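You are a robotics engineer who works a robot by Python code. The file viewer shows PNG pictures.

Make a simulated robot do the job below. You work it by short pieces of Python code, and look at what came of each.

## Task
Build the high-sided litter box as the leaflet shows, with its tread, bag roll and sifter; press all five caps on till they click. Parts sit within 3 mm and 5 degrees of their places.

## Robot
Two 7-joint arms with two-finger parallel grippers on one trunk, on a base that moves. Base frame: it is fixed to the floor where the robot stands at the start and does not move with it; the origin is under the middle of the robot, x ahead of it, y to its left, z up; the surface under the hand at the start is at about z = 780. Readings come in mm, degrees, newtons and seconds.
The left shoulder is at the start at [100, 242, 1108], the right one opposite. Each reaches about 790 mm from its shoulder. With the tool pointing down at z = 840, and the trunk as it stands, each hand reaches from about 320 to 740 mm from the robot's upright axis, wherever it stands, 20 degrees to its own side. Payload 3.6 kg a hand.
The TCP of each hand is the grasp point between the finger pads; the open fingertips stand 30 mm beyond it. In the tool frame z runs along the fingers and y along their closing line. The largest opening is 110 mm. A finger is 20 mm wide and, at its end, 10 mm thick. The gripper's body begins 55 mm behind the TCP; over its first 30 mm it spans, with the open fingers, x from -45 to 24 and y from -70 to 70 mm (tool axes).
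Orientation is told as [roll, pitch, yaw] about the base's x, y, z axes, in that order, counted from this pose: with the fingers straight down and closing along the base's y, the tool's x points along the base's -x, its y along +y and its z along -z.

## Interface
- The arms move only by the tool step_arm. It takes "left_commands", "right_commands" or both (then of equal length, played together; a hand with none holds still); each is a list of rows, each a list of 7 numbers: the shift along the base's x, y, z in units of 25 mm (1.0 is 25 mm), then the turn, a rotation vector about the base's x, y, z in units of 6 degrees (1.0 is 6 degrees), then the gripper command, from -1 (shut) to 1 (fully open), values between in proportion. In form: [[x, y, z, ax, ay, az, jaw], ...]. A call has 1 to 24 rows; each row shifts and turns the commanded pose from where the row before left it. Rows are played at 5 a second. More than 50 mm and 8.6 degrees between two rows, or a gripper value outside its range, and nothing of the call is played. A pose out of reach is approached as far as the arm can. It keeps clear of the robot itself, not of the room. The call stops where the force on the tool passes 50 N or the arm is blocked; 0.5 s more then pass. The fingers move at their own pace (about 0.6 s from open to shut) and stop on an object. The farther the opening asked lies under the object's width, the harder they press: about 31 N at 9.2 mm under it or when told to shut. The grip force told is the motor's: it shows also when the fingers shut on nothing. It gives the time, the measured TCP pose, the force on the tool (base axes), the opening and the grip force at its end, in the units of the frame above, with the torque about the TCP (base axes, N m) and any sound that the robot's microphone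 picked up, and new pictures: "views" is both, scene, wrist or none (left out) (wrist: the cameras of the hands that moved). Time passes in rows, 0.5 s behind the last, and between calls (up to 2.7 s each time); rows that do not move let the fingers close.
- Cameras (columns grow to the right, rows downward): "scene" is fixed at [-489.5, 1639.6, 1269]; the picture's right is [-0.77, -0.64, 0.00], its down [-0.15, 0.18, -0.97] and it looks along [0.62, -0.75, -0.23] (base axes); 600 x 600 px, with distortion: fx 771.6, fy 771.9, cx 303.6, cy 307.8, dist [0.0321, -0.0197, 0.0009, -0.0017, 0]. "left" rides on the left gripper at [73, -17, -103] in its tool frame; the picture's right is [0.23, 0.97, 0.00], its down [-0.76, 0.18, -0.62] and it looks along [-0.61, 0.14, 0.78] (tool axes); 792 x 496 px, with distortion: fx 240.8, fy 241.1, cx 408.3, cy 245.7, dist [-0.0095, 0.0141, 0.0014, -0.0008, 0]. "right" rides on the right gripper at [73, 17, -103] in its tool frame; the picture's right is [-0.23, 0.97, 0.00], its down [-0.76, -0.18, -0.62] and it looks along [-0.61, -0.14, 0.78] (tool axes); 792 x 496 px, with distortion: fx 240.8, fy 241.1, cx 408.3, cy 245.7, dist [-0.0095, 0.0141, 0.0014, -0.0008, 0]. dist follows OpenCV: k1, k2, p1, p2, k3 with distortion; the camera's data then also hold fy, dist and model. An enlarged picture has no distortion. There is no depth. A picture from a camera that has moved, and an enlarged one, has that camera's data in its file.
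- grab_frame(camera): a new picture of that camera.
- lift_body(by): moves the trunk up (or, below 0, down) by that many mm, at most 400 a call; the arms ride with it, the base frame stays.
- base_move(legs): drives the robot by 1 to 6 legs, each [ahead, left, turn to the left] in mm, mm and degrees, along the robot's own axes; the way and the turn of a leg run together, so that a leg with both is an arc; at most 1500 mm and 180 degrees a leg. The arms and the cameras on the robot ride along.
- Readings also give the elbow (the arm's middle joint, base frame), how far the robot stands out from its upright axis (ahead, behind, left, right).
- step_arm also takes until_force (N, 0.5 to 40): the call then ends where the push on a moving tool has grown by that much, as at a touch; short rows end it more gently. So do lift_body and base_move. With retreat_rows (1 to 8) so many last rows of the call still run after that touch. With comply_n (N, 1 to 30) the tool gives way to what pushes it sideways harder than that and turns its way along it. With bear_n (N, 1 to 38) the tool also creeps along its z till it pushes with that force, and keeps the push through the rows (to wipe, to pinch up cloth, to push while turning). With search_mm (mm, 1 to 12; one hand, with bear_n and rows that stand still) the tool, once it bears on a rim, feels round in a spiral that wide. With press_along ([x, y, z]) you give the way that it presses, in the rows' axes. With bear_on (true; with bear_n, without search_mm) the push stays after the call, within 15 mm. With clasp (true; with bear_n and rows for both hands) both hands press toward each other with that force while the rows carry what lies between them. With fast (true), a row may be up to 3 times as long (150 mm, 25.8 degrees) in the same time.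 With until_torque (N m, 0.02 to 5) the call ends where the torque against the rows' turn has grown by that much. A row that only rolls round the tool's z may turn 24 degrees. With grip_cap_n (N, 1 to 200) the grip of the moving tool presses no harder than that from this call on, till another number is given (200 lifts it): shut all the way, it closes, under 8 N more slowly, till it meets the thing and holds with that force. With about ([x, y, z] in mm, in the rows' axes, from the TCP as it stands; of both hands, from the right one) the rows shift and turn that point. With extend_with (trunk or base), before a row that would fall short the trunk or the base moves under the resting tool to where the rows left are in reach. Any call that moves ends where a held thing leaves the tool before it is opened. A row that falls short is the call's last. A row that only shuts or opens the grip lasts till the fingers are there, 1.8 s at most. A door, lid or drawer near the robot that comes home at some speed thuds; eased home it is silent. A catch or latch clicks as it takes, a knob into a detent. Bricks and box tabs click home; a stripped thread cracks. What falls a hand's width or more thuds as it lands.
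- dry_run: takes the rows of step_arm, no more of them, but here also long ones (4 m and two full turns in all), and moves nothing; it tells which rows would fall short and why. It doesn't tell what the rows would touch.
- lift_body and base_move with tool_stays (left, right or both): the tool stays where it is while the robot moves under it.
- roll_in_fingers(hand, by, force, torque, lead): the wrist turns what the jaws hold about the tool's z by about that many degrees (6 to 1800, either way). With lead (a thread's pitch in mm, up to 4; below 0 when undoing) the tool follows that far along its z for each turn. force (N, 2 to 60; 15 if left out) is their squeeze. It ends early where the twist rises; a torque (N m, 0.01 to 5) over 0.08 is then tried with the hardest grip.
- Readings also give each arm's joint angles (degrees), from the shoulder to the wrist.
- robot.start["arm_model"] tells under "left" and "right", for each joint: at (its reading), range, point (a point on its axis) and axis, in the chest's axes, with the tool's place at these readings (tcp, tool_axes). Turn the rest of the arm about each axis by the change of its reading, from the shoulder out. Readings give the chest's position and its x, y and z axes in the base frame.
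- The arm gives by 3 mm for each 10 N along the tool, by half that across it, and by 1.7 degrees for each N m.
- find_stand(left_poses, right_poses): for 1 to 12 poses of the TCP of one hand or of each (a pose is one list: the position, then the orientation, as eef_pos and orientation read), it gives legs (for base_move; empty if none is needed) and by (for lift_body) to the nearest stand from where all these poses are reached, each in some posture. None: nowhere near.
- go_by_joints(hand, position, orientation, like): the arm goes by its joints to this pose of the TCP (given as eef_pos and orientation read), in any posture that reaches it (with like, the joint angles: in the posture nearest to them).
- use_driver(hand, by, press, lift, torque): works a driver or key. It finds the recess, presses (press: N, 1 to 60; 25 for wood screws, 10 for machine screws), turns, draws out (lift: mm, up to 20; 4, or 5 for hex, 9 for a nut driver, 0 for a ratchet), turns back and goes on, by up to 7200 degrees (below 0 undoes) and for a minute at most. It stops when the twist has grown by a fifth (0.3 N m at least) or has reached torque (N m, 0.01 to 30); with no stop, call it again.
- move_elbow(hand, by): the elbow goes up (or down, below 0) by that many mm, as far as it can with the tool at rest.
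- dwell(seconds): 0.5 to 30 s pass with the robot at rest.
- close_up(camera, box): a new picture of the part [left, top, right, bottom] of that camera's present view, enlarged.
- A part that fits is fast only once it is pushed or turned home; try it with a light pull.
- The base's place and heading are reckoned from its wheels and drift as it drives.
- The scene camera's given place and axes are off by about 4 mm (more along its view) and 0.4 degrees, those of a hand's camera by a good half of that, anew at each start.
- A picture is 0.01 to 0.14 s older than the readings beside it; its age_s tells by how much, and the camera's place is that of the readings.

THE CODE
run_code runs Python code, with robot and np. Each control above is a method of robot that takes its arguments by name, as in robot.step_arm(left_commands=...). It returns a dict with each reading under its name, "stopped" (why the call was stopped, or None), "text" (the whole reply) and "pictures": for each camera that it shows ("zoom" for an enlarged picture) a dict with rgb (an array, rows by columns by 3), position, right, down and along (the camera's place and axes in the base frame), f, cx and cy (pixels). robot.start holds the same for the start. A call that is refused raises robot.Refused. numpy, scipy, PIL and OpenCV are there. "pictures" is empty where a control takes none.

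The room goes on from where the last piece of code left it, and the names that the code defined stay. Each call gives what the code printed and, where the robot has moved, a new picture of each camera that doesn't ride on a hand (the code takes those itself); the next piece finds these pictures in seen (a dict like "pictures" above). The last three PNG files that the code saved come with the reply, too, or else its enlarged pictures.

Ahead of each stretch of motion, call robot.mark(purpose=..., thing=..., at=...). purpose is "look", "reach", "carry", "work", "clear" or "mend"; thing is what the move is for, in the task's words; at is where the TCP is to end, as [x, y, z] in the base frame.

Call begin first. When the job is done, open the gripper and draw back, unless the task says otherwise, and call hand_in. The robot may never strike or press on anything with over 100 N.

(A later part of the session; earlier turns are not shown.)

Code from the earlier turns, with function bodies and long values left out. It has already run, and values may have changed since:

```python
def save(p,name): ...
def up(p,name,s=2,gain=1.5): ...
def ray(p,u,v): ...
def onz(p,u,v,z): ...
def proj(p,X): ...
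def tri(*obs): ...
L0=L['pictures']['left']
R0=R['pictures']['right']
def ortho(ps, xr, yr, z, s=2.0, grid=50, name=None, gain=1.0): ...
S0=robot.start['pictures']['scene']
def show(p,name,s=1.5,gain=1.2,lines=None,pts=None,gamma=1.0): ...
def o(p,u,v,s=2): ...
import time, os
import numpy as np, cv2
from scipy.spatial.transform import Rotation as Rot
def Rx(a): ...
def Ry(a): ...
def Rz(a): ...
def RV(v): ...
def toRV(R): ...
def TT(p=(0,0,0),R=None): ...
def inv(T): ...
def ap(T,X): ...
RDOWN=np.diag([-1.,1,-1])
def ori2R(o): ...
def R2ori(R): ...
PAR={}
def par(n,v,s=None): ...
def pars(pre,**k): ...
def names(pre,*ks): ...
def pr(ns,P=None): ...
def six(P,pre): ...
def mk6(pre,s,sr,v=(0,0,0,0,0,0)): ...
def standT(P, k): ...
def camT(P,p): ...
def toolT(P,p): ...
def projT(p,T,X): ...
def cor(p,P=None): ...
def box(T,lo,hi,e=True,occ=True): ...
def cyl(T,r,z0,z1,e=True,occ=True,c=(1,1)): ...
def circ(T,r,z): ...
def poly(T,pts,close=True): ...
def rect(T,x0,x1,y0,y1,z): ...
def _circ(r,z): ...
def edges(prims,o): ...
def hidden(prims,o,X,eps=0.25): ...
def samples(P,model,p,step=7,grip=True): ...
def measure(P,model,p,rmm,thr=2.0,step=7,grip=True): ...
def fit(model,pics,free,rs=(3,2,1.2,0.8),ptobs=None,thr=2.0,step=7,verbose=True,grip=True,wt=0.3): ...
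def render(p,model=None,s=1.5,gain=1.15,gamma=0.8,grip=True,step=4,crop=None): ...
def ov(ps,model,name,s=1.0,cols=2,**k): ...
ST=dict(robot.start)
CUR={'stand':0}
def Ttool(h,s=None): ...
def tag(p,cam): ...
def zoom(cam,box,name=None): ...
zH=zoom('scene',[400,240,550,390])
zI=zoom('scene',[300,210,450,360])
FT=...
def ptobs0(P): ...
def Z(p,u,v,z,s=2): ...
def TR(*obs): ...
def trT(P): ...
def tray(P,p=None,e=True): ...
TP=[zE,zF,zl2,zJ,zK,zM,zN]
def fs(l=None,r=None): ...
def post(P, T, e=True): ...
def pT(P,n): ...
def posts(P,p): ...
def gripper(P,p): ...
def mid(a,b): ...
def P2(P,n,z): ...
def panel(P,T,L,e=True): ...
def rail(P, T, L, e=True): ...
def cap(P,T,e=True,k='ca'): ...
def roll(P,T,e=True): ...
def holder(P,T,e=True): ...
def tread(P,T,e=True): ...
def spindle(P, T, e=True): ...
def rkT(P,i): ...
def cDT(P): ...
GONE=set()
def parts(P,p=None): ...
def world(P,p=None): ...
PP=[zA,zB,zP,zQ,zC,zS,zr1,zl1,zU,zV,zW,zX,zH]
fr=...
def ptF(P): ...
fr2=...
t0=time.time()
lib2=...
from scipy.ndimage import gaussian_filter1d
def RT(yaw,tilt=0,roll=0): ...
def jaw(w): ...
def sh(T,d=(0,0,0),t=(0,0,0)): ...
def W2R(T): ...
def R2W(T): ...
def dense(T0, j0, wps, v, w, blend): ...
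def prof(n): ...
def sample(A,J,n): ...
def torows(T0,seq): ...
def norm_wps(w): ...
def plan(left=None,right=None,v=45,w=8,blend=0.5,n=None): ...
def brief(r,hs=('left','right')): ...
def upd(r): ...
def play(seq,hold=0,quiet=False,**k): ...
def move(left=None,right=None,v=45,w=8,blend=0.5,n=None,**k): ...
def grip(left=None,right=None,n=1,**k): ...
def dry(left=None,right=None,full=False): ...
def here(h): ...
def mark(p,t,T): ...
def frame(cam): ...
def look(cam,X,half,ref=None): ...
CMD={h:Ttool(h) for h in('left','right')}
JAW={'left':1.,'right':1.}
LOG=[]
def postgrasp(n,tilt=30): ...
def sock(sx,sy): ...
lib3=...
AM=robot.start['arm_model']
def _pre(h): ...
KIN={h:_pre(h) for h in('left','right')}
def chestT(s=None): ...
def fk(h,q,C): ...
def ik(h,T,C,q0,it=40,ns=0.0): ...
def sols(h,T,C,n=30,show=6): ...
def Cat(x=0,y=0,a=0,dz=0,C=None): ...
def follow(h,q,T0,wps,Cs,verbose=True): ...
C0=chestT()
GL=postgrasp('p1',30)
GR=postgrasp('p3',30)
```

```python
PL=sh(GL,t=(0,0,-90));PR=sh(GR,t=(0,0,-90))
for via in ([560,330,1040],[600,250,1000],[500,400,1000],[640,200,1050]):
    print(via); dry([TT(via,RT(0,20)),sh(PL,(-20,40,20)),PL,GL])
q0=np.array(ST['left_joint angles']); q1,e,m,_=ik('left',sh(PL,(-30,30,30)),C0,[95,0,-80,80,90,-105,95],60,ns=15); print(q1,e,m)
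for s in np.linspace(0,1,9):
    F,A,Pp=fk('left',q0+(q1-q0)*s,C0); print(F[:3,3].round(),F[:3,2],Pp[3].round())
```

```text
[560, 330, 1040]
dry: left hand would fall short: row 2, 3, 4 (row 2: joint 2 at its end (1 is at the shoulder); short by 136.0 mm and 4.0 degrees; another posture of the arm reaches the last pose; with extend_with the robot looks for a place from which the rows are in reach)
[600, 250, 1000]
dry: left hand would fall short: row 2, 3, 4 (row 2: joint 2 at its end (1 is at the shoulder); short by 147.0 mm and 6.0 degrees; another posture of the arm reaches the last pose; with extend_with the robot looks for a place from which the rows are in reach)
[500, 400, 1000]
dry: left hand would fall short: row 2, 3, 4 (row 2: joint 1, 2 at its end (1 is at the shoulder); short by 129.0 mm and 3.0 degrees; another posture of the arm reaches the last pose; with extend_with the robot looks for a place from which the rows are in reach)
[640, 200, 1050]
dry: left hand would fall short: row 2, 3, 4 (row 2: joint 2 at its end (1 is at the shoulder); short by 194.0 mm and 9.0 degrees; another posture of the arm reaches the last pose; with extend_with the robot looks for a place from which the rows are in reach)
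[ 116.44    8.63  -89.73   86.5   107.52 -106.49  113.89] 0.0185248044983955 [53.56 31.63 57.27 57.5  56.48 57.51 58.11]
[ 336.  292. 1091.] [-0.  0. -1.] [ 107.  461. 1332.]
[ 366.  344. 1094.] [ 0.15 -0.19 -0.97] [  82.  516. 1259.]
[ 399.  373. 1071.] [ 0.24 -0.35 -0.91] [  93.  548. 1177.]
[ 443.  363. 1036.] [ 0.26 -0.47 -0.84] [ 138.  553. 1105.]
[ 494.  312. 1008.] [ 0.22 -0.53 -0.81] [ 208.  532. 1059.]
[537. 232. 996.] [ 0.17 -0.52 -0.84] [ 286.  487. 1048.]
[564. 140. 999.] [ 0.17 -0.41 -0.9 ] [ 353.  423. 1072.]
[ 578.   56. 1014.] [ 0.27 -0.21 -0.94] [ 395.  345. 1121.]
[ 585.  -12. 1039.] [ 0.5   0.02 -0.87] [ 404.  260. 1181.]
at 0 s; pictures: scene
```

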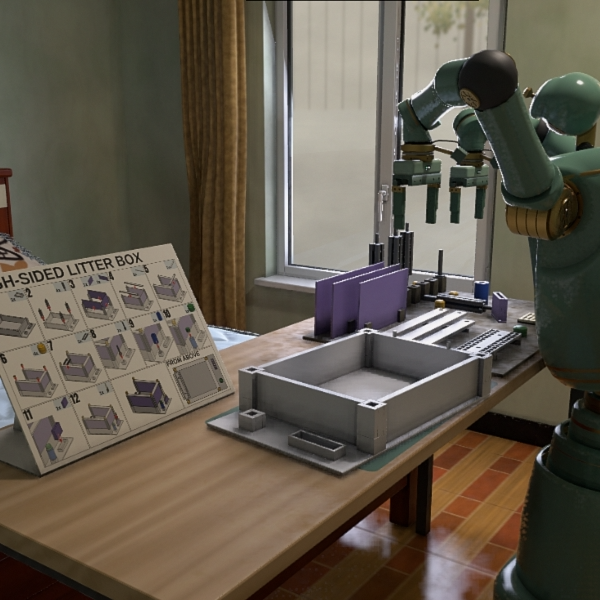

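```python
def goj(h,T,like=None):
    T=W2R(T);k=dict(hand=h,position=[float(x) for x in T[:3,3]],orientation=[float(x) for x in R2ori(T[:3,:3])])
    if like is not None:k['like']=[float(x) for x in like]
    r=robot.go_by_joints(**k);upd(r);E=Ttool(h);CMD[h]=T if np.linalg.norm(E[:3,3]-T[:3,3])<3 and not r['stopped'] else E;brief(r,[h]);return r
PL=sh(GL,t=(0,0,-100));PR=sh(GR,t=(0,0,-100))
mark('reach','corner post',GR)
move(right=[(TT((570,-270,1050),RT(1,20)),80),(PR,66)])
print(ST['right_joint angles'],ST['chest position'])
pR1=frame('right')
mark('reach','corner post',GL)
q1,e,m,_=ik('left',PL,chestT(),q1,60,ns=15)
goj('left',PL,q1); print(ST['left_joint angles'],ST['chest position'])
pL1=frame('left');pR1=frame('right')
print(inv(pL1['tool'])@pL1['Tn']); print(inv(pR1['tool'])@pR1['Tn'])
ov([pL1,pR1],world,'a.png',1.0)
```

```text
t 3.3 stop None
 R pos [674.1, -290.5, 1021.9] ori [0.1, -30.0, 2.1] F [-0.1, -0.3, 0.6] M [0.0, -0.04, 0.03] open 65.8 grip 0.0 elbow [329, -441, 1174]
  right joints allow a turn about the tool's z of: [360.0, -10.0]
[120.4, 45.2, -102.9, 83.1, -118.2, 79.0, -164.4] [80.7, 0.6, 1111.9]
t 8.1 stop None
 L pos [610.5, -41.1, 1016.6] ori [-0.2, -29.7, 2.2] F [0.1, -0.1, 0.3] M [0.01, 0.01, 0.0] open 110.1 grip 0.0 elbow [410, 219, 1157]
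  heard: thud
[111.3, 1.8, -87.3, 75.5, 102.2, -106.1, 109.4] [80.8, 0.4, 1111.8]
[[   0.23   -0.76   -0.61   72.79]
 [   0.97    0.18    0.14  -17.29]
 [  -0.     -0.62    0.78 -102.48]
 [   0.      0.      0.      1.  ]]
[[  -0.23   -0.76   -0.61   74.06]
 [   0.97   -0.18   -0.14   17.21]
 [   0.     -0.62    0.78 -102.2 ]
 [   0.      0.      0.      1.  ]]
at 8 s; pictures: scene, a.png
```

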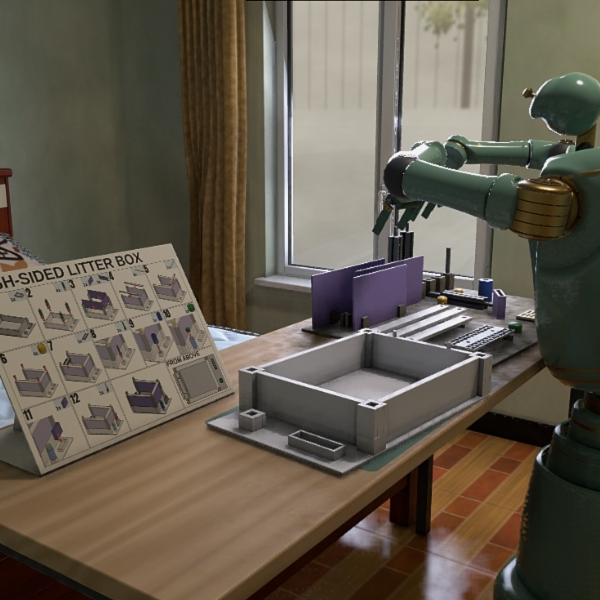

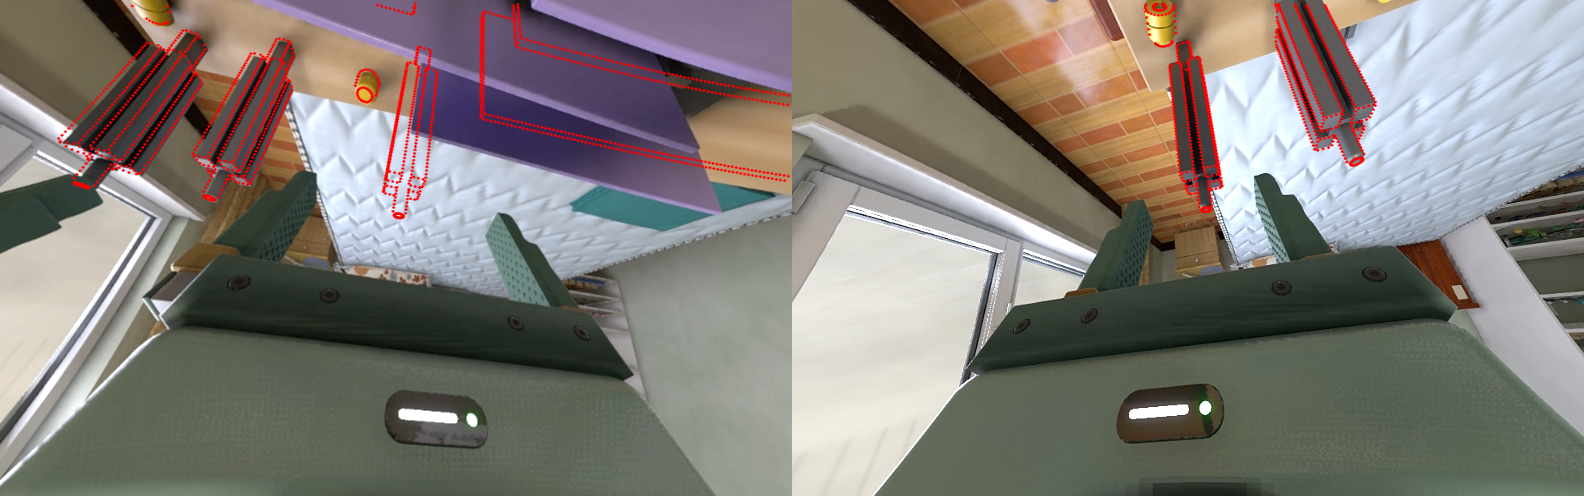

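```python
print(LOG[-1])
a=zoom('scene',[280,190,460,370]); show(a,'a.png',2,1.2,gamma=0.8)
show(pL1,'b.png',2,1.1,gamma=0.8); show(pR1,'c.png',2,1.1,gamma=0.8)
```

```text
t: 8.1
left_eef_pos: [610.5, -41.1, 1016.6]
left_orientation: [-0.2, -29.7, 2.2]
left_contact_force: [0.1, -0.1, 0.3]
left_wrist_torque: [0.01, 0.01, 0.0]
left_opening: 110.1
left_finger_force: 0.0
left_joint angles: [111.3, 1.8, -87.3, 75.5, 102.2, -106.1, 109.4]
left_elbow: [410.2, 219.4, 1156.9]
right_eef_pos: [673.9, -290.9, 1022.3]
right_orientation: [0.1, -30.0, 2.1]
right_contact_force: [0.3, -0.8, 0.1]
right_wrist_torque: [0.02, -0.02, -0.01]
right_opening: 65.8
right_finger_force: 0.1
right_joint angles: [120.5, 45.3, -102.9, 83.1, -118.1, 79.1, -164.5]
right_elbow: [328.9, -441.3, 1173.5]
trunk travel left (down, up): [-225.0, 538.0]
robot x, y, heading: [-6.7, -1.3, 0.1]
stands out: [699.0, 275.0, 299.0, 515.0]
chest position: [80.8, 0.4, 1111.8]
chest axes: [[0.9747, 0.0, -0.2236], [0.0, 1.0, 0.0002], [0.2236, -0.0002, 0.9747]]
heard: thud
at 8 s; pictures: a.png, b.png, c.png
```

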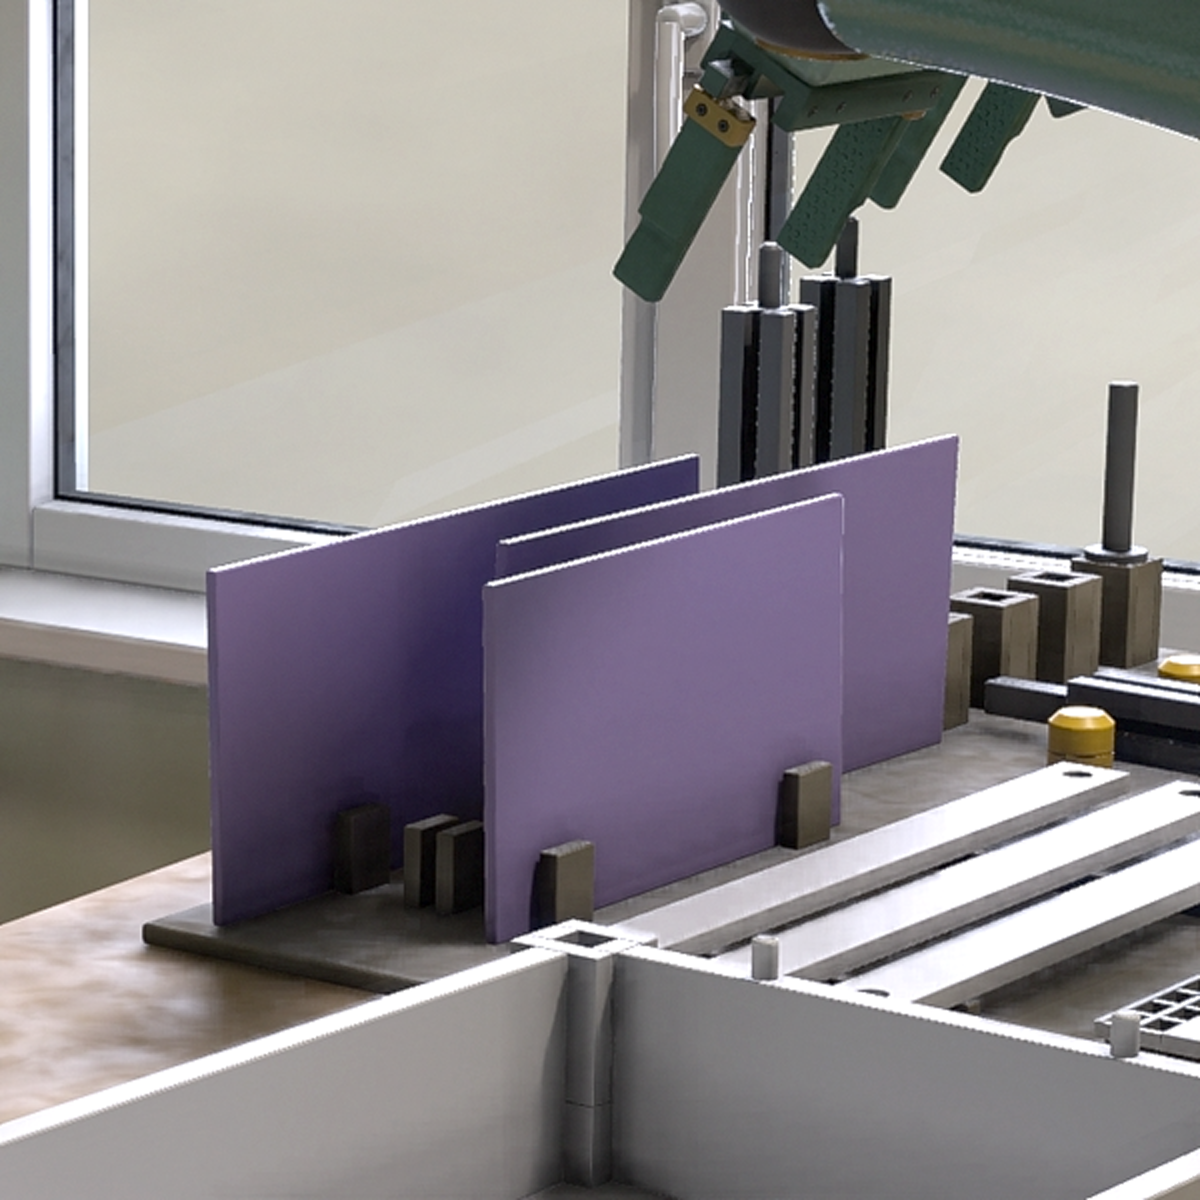

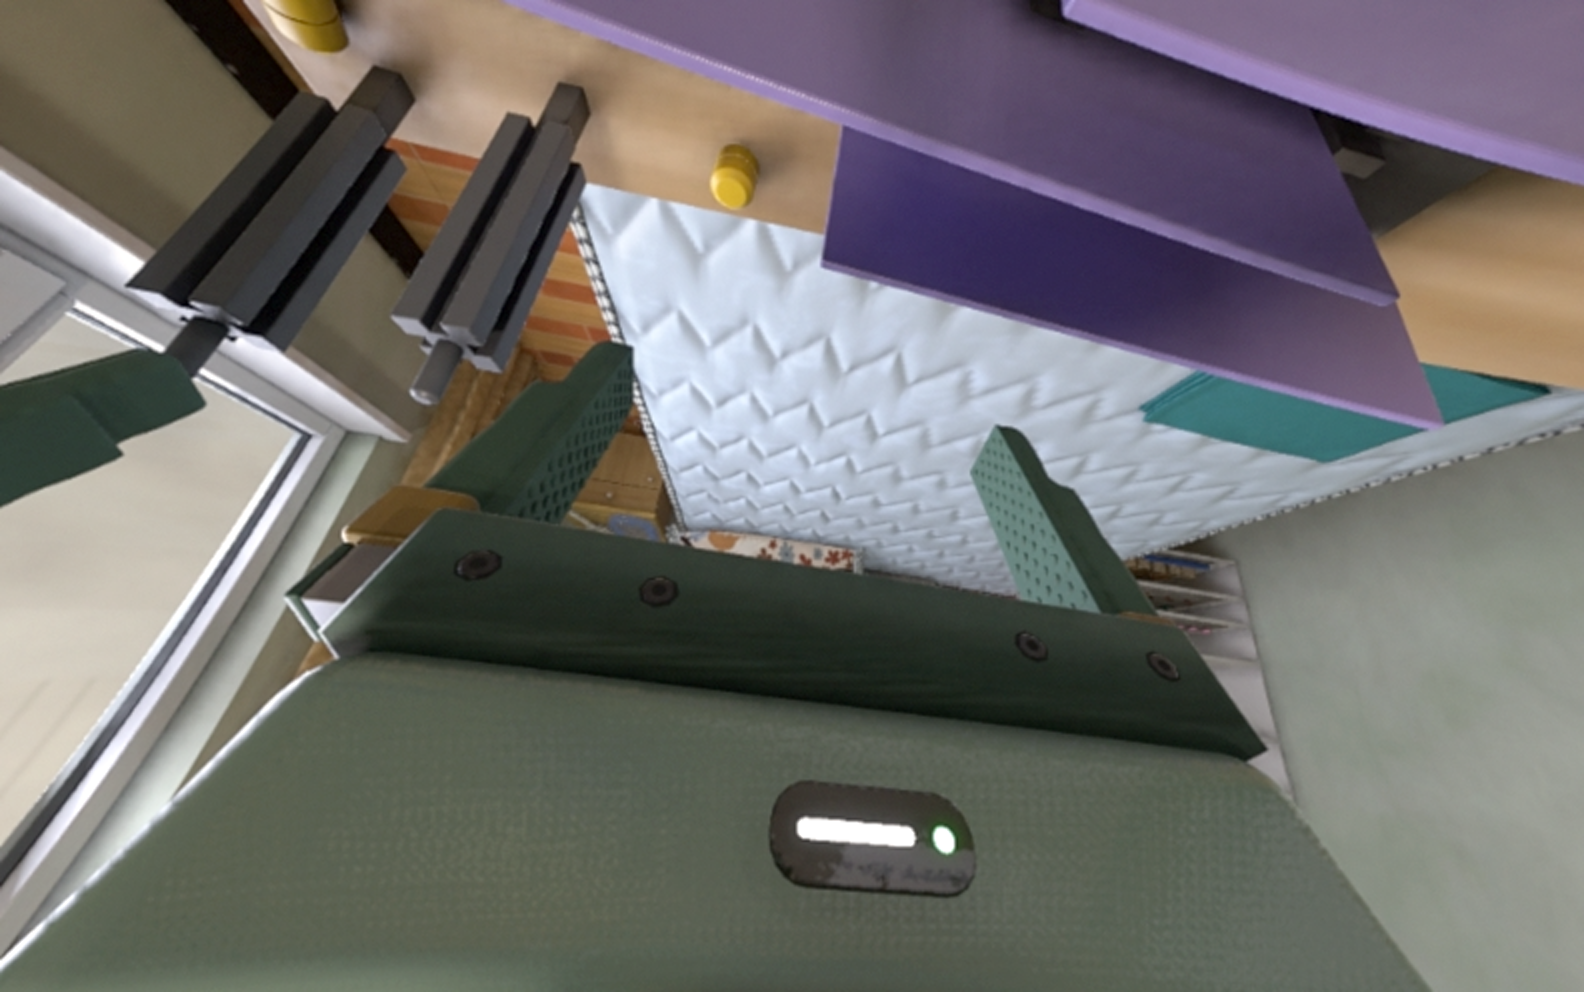

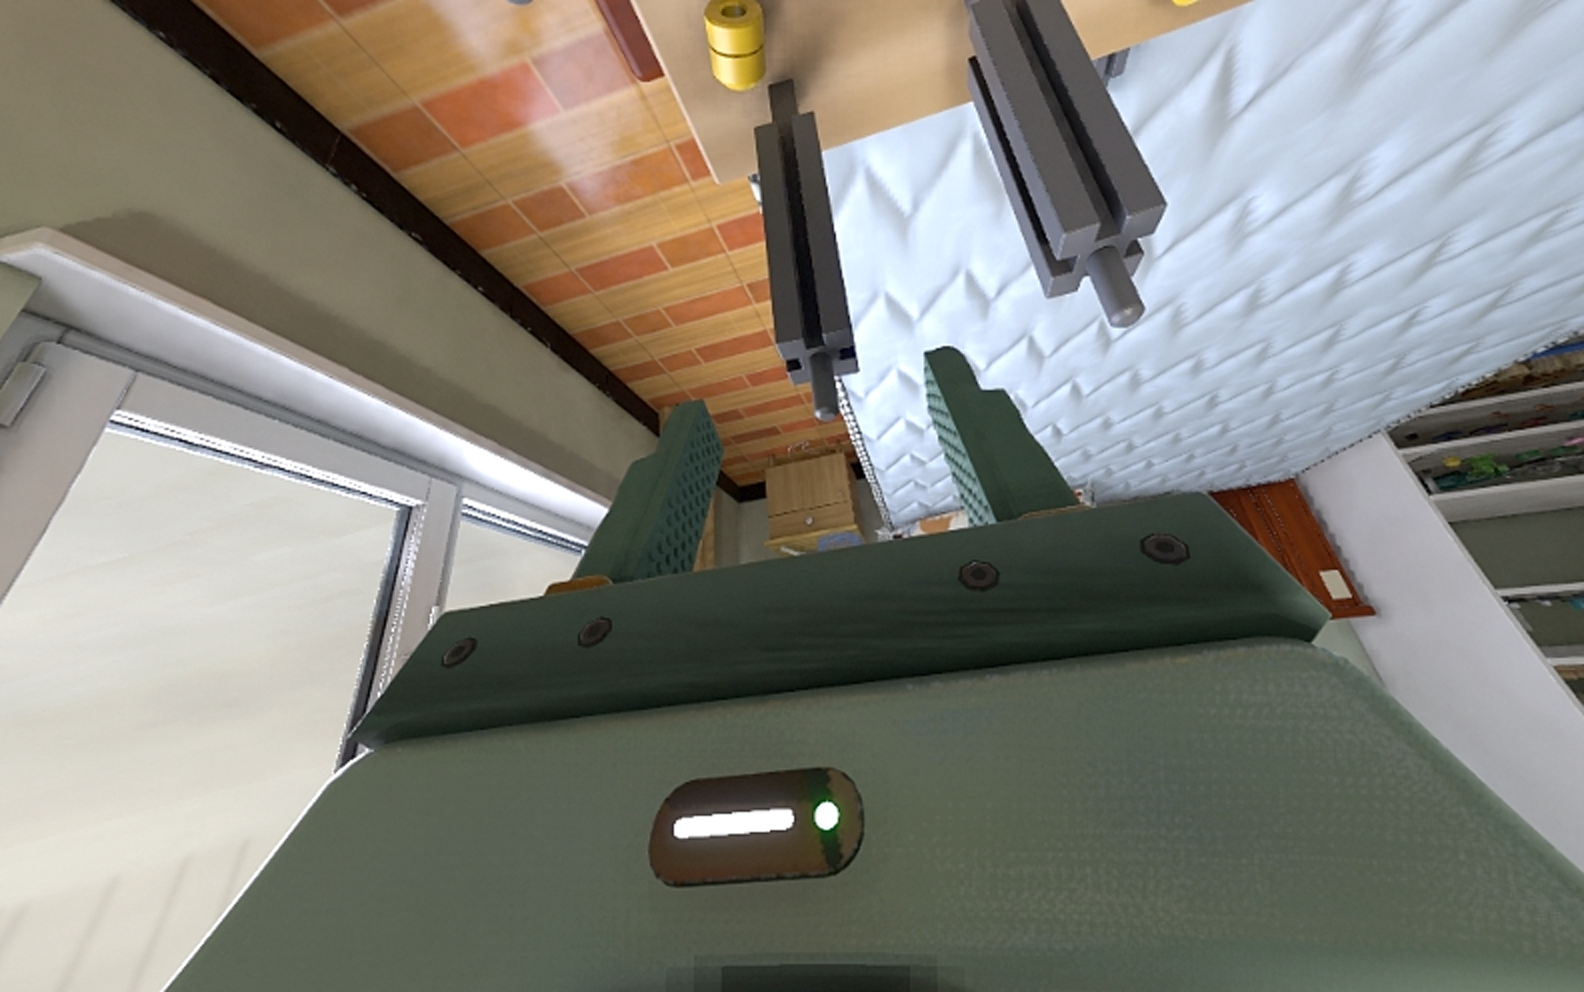

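```python
b1=zoom('right',[490,0,622,83]); show(b1,'a.png',1.5,1.1,gamma=0.9)
b2=zoom('right',[0,0,480,300]); show(b2,'b.png',2,1.1,gamma=0.8)
b3=zoom('left',[0,0,400,300]); show(b3,'c.png',2,1.1,gamma=0.8)
```

```text
at 8 s; pictures: a.png, b.png, c.png
```

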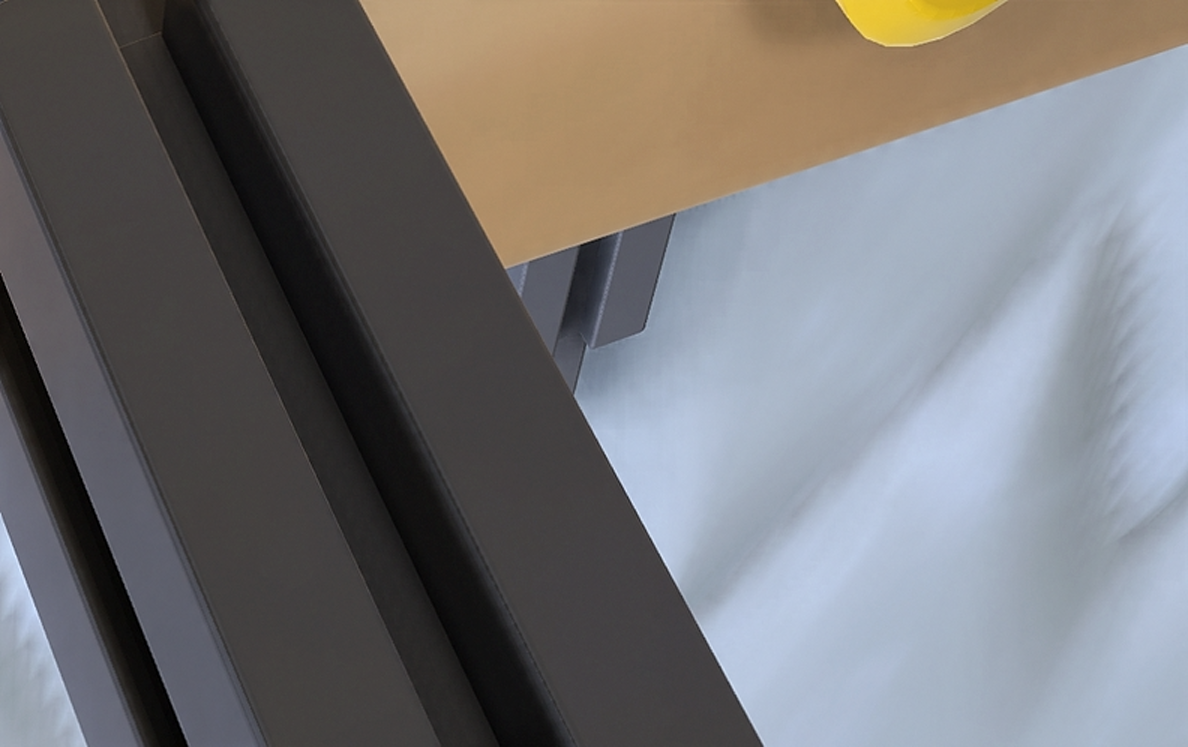

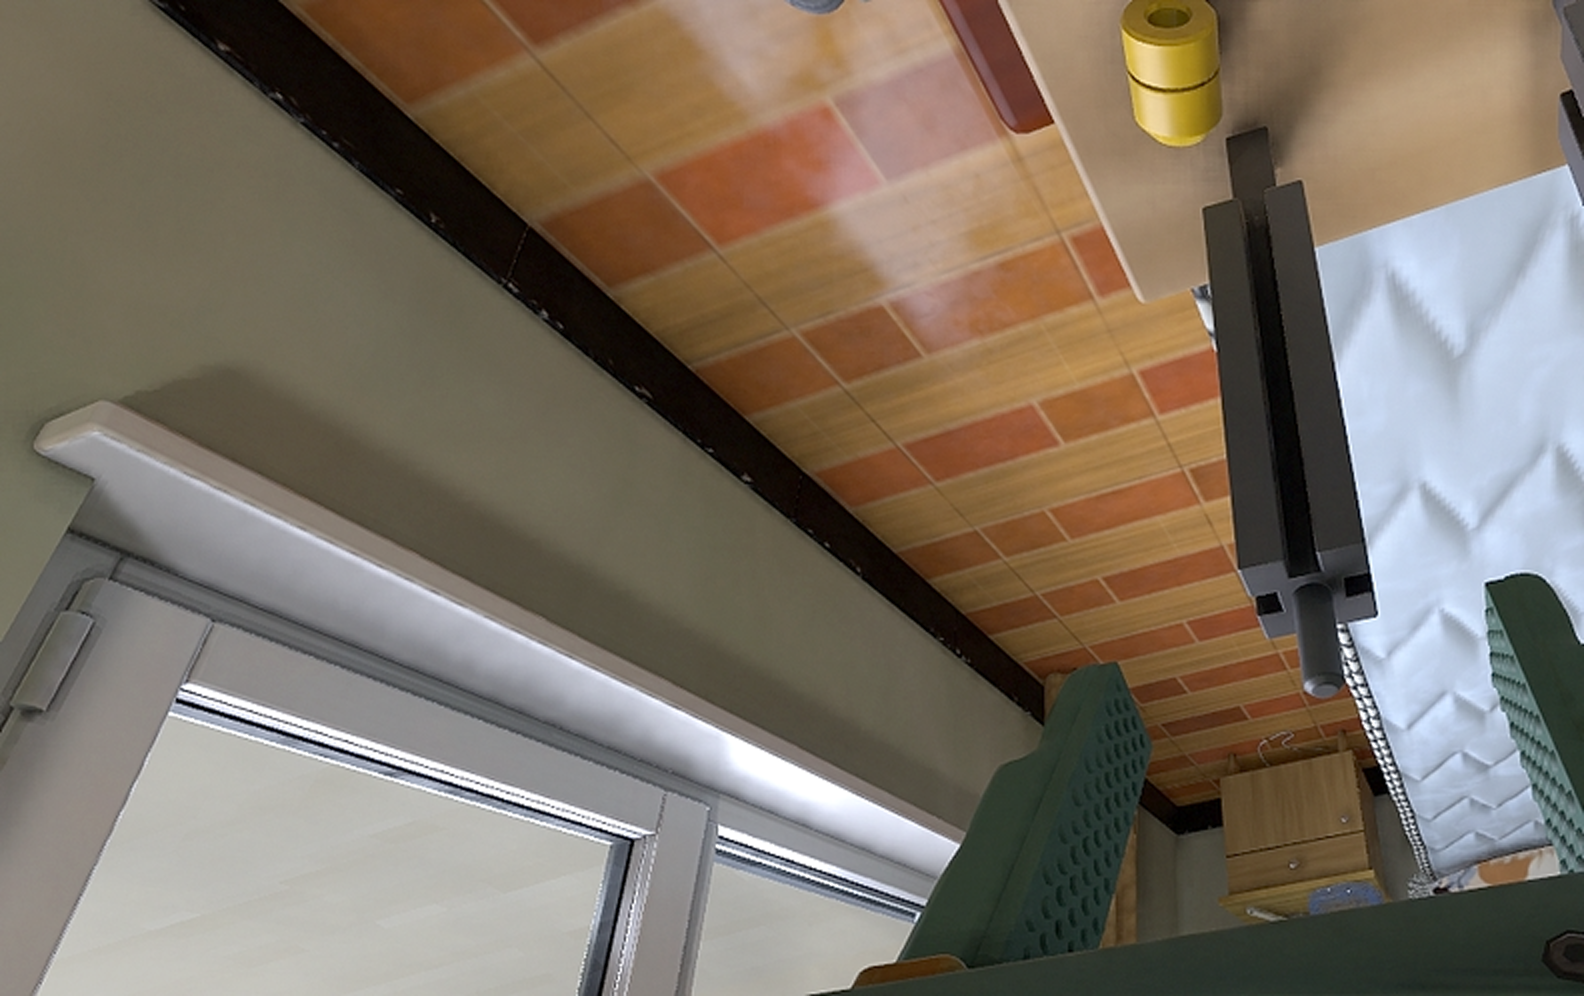

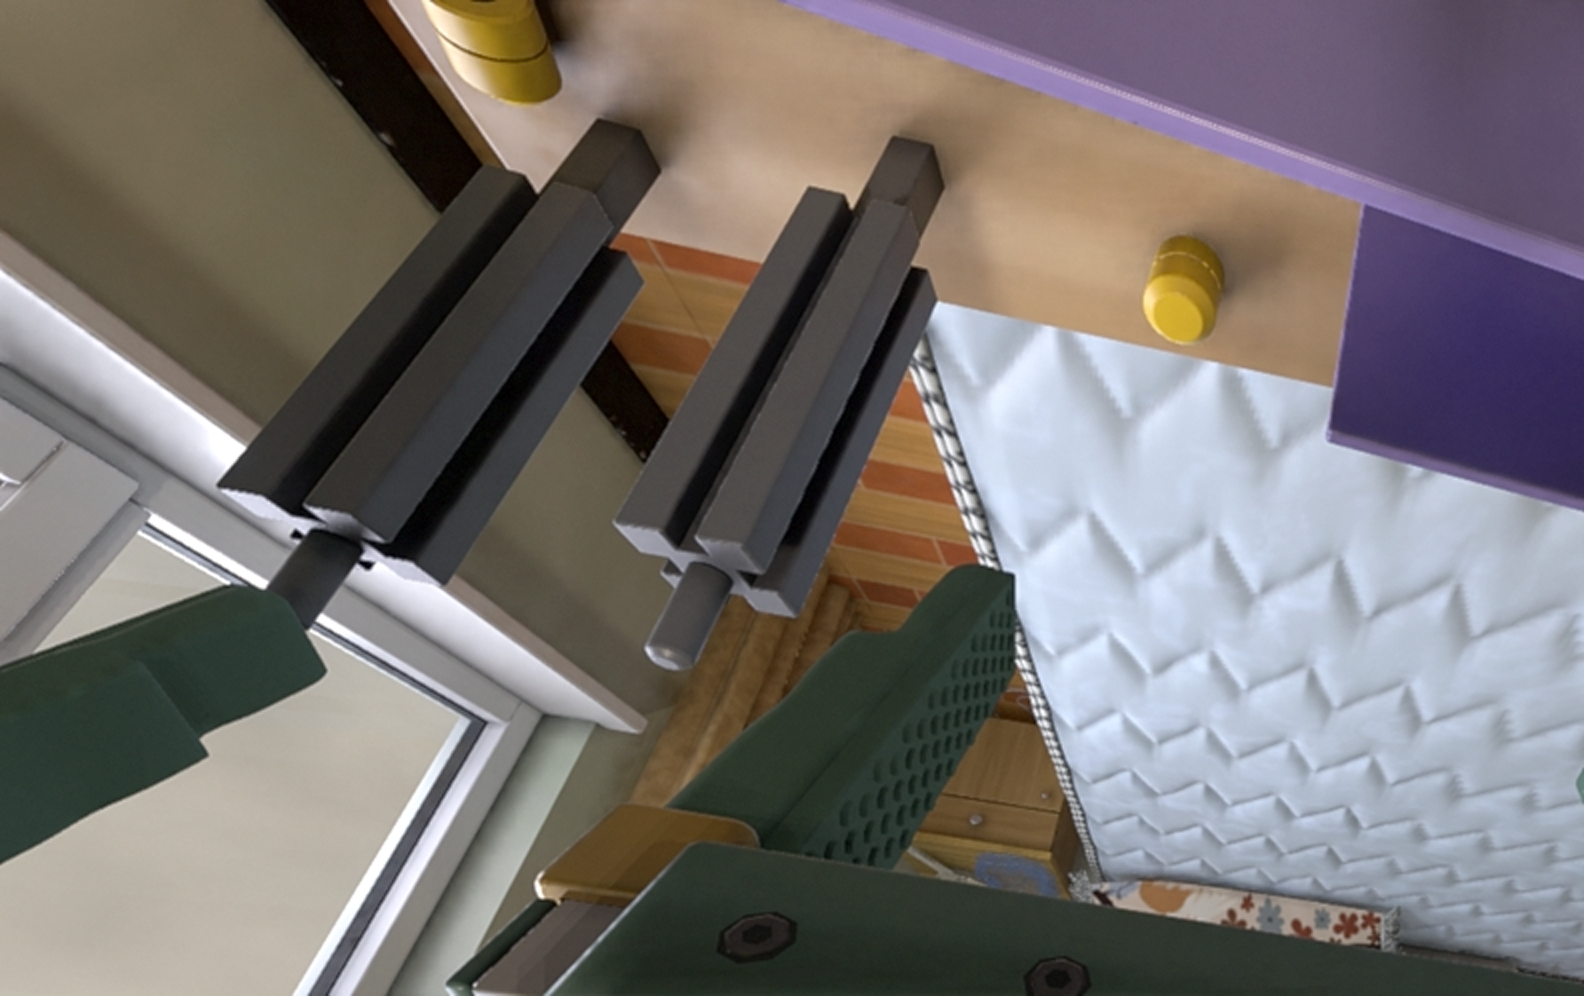

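```python
print('wall base',[Z(b2,*q,0) for q in ((280,0),(530,226),(1035,672))])
print('table corner',Z(b2,1142,302,780),Z(b2,1000,0,780),Z(b2,1566,166,780))
print('sill far end',TR(o(b3,645,727),o(S0,255,281,1)))
print('sill near end', [Z(b2,36,445,z) for z in (760,780,800)])
def planeX(p,u,v,X0,n,s=2):
    oo,d=ray(cor(p),(u+.5)/s-.5,(v+.5)/s-.5); return oo+d*((np.array(X0)-oo)@n)/(d@n)
# bed edge: the same line seen from both hands
for z in (450,500,550,600):
    print(z,'L',Z(b3,925,345,z),Z(b3,990,565,z),Z(b3,1080,840,z),'R',Z(b2,1343,630,z),Z(b2,1420,870,z),Z(b2,1203,300,z))
for z in (480,530,580,630):
    print(z,'post',Z(b1,645,331,z,1.5),Z(b1,594,347,z,1.5),Z(b1,674,213,z,1.5),Z(b1,530,262,z,1.5),Z(b1,581,244,z,1.5),Z(b1,622,230,z,1.5))
print('red thing',[ (Z(b2,1015,132,z),Z(b2,940,0,z)) for z in (100,300,500)])
print('grey thing',[Z(b2,815,8,z) for z in (0,100,300)])
ortho([cor(R0),cor(pL1),cor(pR1),cor(b2)],(-400,2400),(-1500,300),0,s=0.4,grid=200,name='a.png',gain=1.3);
```

```text
wall base [array([  828.7, -1169.7,     0. ]), array([ 1035.3, -1154.2,     0. ]), array([ 2071.9, -1052.6,     0. ])]
table corner [ 760.3 -340.2  780. ] [ 671.2 -348.   780. ] [ 749. -186.  780.]
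sill far end (array([ 2016.3, -1001.2,   525. ]), [1.7, 1.7])
sill near end [array([ 725.6, -793.4,  760. ]), array([ 715.1, -760.6,  780. ]), array([ 704.7, -727.8,  800. ])]
450 L [1090.4 -360.5  450. ] [1399.1 -346.3  450. ] [2441.9 -276.2  450. ] R [1476.1 -307.9  450. ] [2628.7 -238.6  450. ] [ 993.1 -363.   450. ]
500 L [1042.7 -336.3  500. ] [1326.4 -323.3  500. ] [2285.2 -258.8  500. ] R [1402.9 -305.5  500. ] [2463.2 -241.8  500. ] [ 958.5 -356.2  500. ]
550 L [ 994.9 -312.1  550. ] [1253.8 -300.3  550. ] [2128.5 -241.4  550. ] R [1329.7 -303.1  550. ] [2297.7 -244.9  550. ] [ 923.9 -349.3  550. ]
600 L [ 947.1 -288.   600. ] [1181.2 -277.2  600. ] [1971.8 -224.   600. ] R [1256.4 -300.7  600. ] [2132.2 -248.   600. ] [ 889.4 -342.5  600. ]
480 post [951.7  75.  480. ] [952.5  63.2 480. ] [926.3  71.3 480. ] [929.3  39.4 480. ] [928.1  50.7 480. ] [927.2  59.8 480. ]
530 post [918.8  45.3 530. ] [919.6  34.5 530. ] [895.6  41.9 530. ] [898.3  12.8 530. ] [897.2  23.1 530. ] [896.4  31.4 530. ]
580 post [886.   15.6 580. ] [886.7   5.8 580. ] [864.9  12.6 580. ] [867.4 -13.9 580. ] [866.4  -4.5 580. ] [865.7   3.  580. ]
630 post [853.2 -14.  630. ] [853.8 -22.9 630. ] [834.2 -16.8 630. ] [836.4 -40.6 630. ] [835.5 -32.1 630. ] [834.9 -25.4 630. ]
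red thing [(array([1021.4, -546.4,  100. ]), array([ 914.3, -561.2,  100. ])), (array([ 926.9, -491.3,  300. ]), array([ 841.9, -503.1,  300. ])), (array([ 832.5, -436.1,  500. ]), array([ 769.4, -444.9,  500. ]))]
grey thing [array([ 931.5, -710. ,    0. ]), array([ 897. , -669.8,  100. ]), array([ 828.1, -589.4,  300. ])]
at 8 s; pictures: a.png
```

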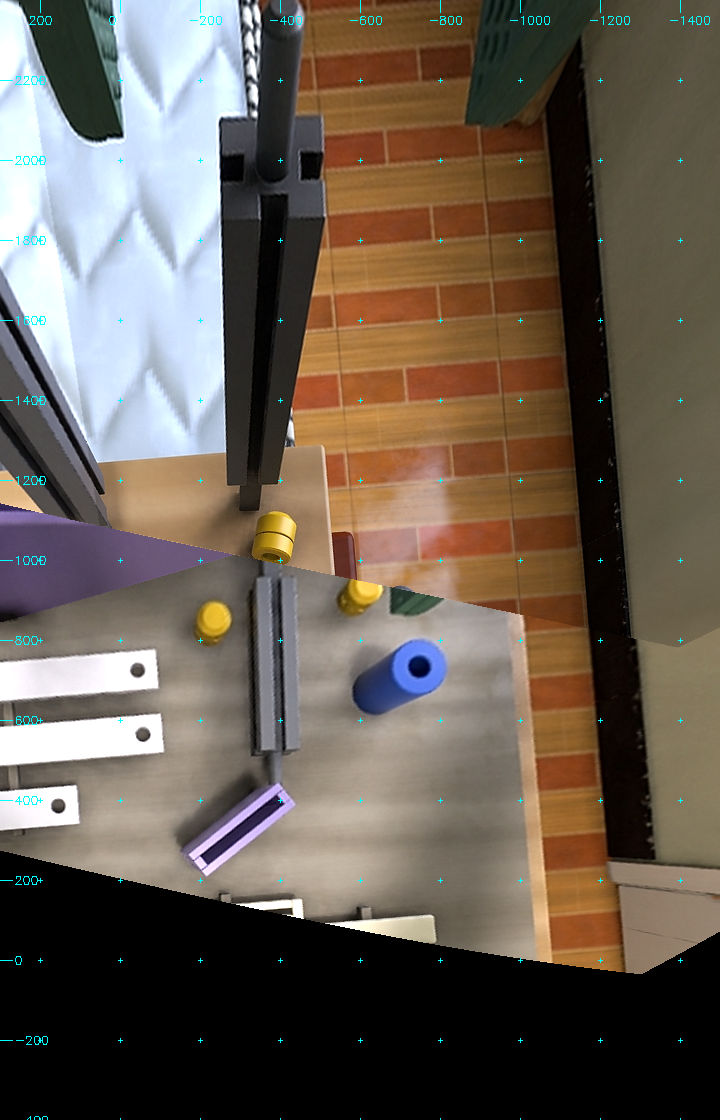

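```python
GONE.add('p1')
zW2=zoom('scene',[300,255,430,350])
A_=a
print('n3',Z(A_,214,570,915.5),Z(A_,694,456,915.5),'n2',Z(A_,503,542,915.5),Z(A_,955,436,915.5),'n1',Z(A_,489,586,915.5),Z(A_,839,494,915.5))
for n,(u,v) in dict(n3=((214,570),(694,456)),n2=((503,542),(955,436)),n1=((489,586),(839,494))).items():
    x,y,an,l=mid(Z(A_,*u,915.5),Z(A_,*v,915.5));pars(n,x=x,y=y,a=an)
fit(world,[zW2,A_,pL1],[n for k in('n1','n2','n3') for n in names(k)],rs=(5,3,1.5,1))
def fingers(P,p):
    T=toolT(P,p);w=p['open']/2+P['fi.dw'];m=[];a=P['fi.a'];z=P['fi.z']
    for s in(1,-1):
        m+=[poly(T,[(-a,s*w,-25),(-a,s*w,z-2)],False),poly(T,[(-a+2,s*w,z),(a-2,s*w,z)],False),poly(T,[(a,s*w,-25),(a,s*w,z-2)],False),poly(T,[(a,s*(w+1),z),(a,s*(w+6),z)],False)]
    return m
pars('fi',dw=(0,0.3),a=(10,0.3),z=(30,0.3))
fL=[zoom('left',[230,160,362,243]),zoom('left',[460,200,592,283])];fR=[zoom('right',[280,190,412,273]),zoom('right',[430,165,562,248])]
ov(fL+fR,fingers,'a.png',1.0,grip=False,gamma=0.6)
for p in (L0,pL1,fL[0],R0,pR1,fR[0]):
    X=inv(p['tool'])@p['Tn'];print(p['cam'],p['Tn'][:3,3],X[:3,3],toRV(X[:3,:3]))
for h in('left','right'): print(h,fk(h,ST[h+'_joint angles'],chestT())[0][:3,3],ST[h+'_eef_pos'],CMD[h][:3,3])
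```

```text
n3 [633.1 262.2 915.5] [636.1 -42.3 915.5] n2 [586.6 153.9 915.5] [ 582.  -150.3  915.5] n1 [542.3 222.8 915.5] [546.5  -7.7 915.5]
  n1.x 545.97(0.13), n1.y 103.64(0.42), n1.a 1.05(0.09), n2.x 586.05(0.10), n2.y 1.33(0.50), n2.a -0.21(0.07), n3.x 635.88(0.16), n3.y 111.85(0.29), n3.a 1.11(0.09)
  med|res| mm: ['0.16/1272/1675', '0.28/1361/1982', '0.35/496/824']
left [ 263.6  275.4 1192.8] [  73.73  -15.97 -102.8 ] [-32.42 -25.8   73.82]
left [ 497.2  -62.4 1069.6] [  72.79  -17.29 -102.48] [-32.63 -25.66  73.72]
left [ 497.2  -62.4 1069.6] [  72.79  -17.29 -102.48] [-32.63 -25.66  73.72]
right [ 335.2  -41.4 1166.7] [  72.78   17.62 -105.1 ] [-27.54 -34.44  98.77]
right [ 558.1 -278.1 1073.8] [  74.06   17.21 -102.2 ] [-27.28 -34.72  98.65]
right [ 558.1 -278.1 1073.8] [  74.06   17.21 -102.2 ] [-27.28 -34.72  98.65]
left [ 608.9   -42.01 1018.36] [610.5, -41.1, 1016.6] [ 609.79  -42.09 1017.6 ]
right [ 672.99 -291.35 1021.77] [673.9, -290.9, 1022.3] [ 674.18 -291.42 1017.6 ]
at 8 s; pictures: a.png
```

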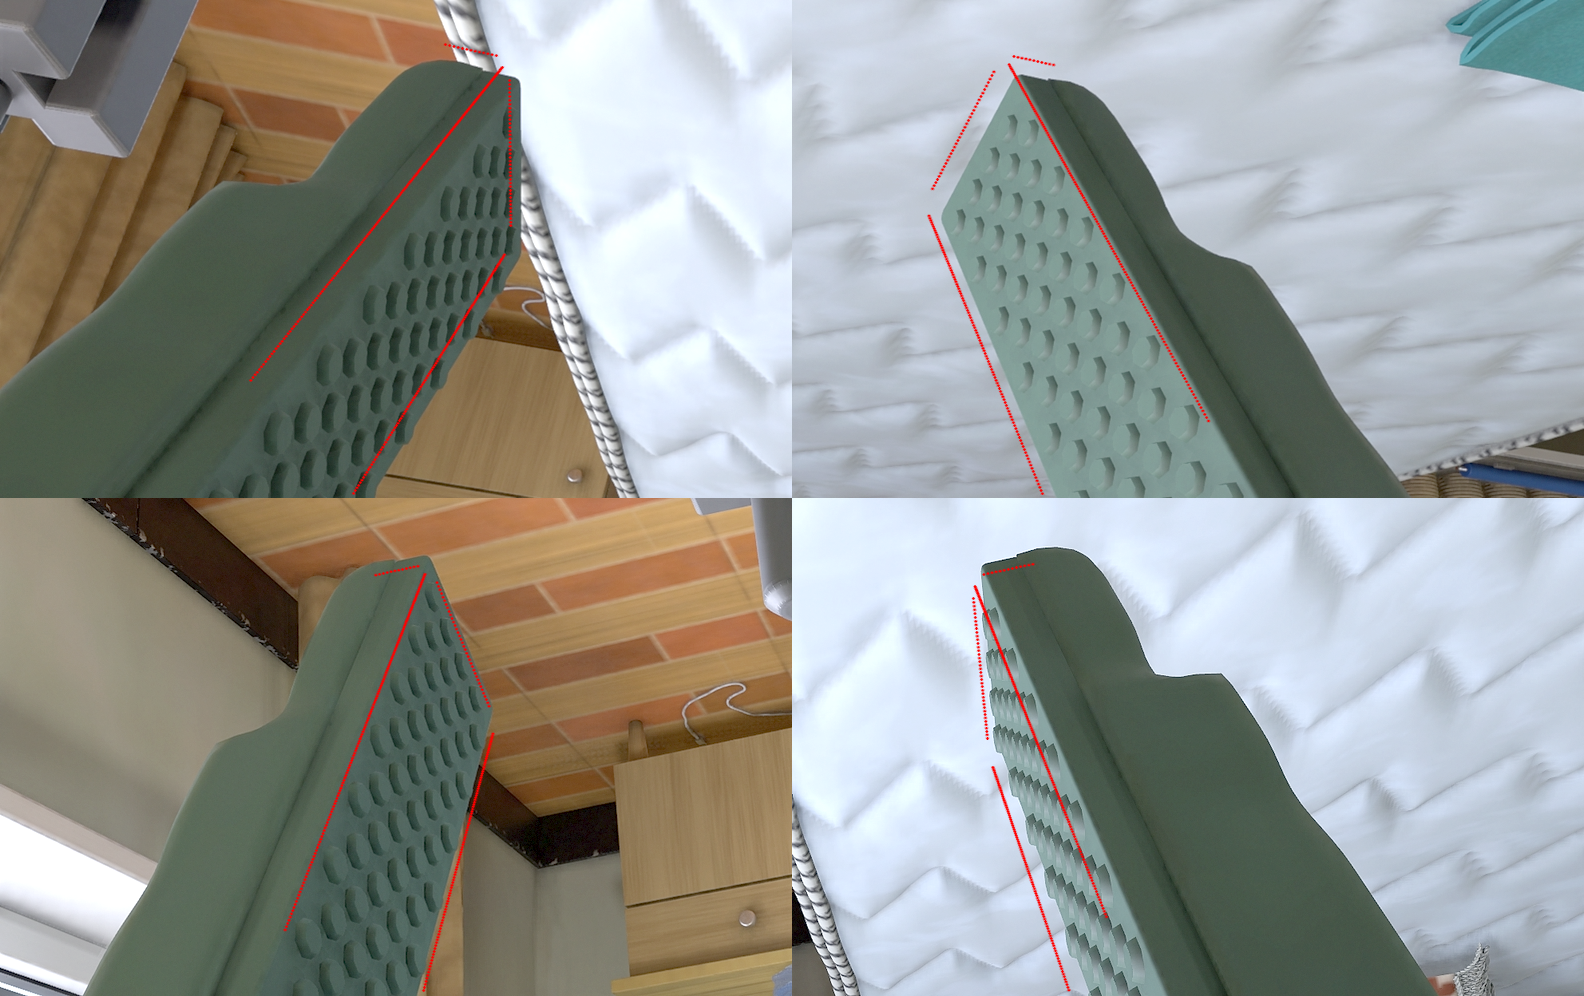

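```python
zH2=zoom('scene',[400,240,550,390]); zI2=zoom('scene',[300,210,450,360])
ov([zH,zH2,zI,zI2],None,'a.png',1.3)
ov([zH2],world,'b.png',2)
```

```text
at 8 s; pictures: a.png, b.png
```

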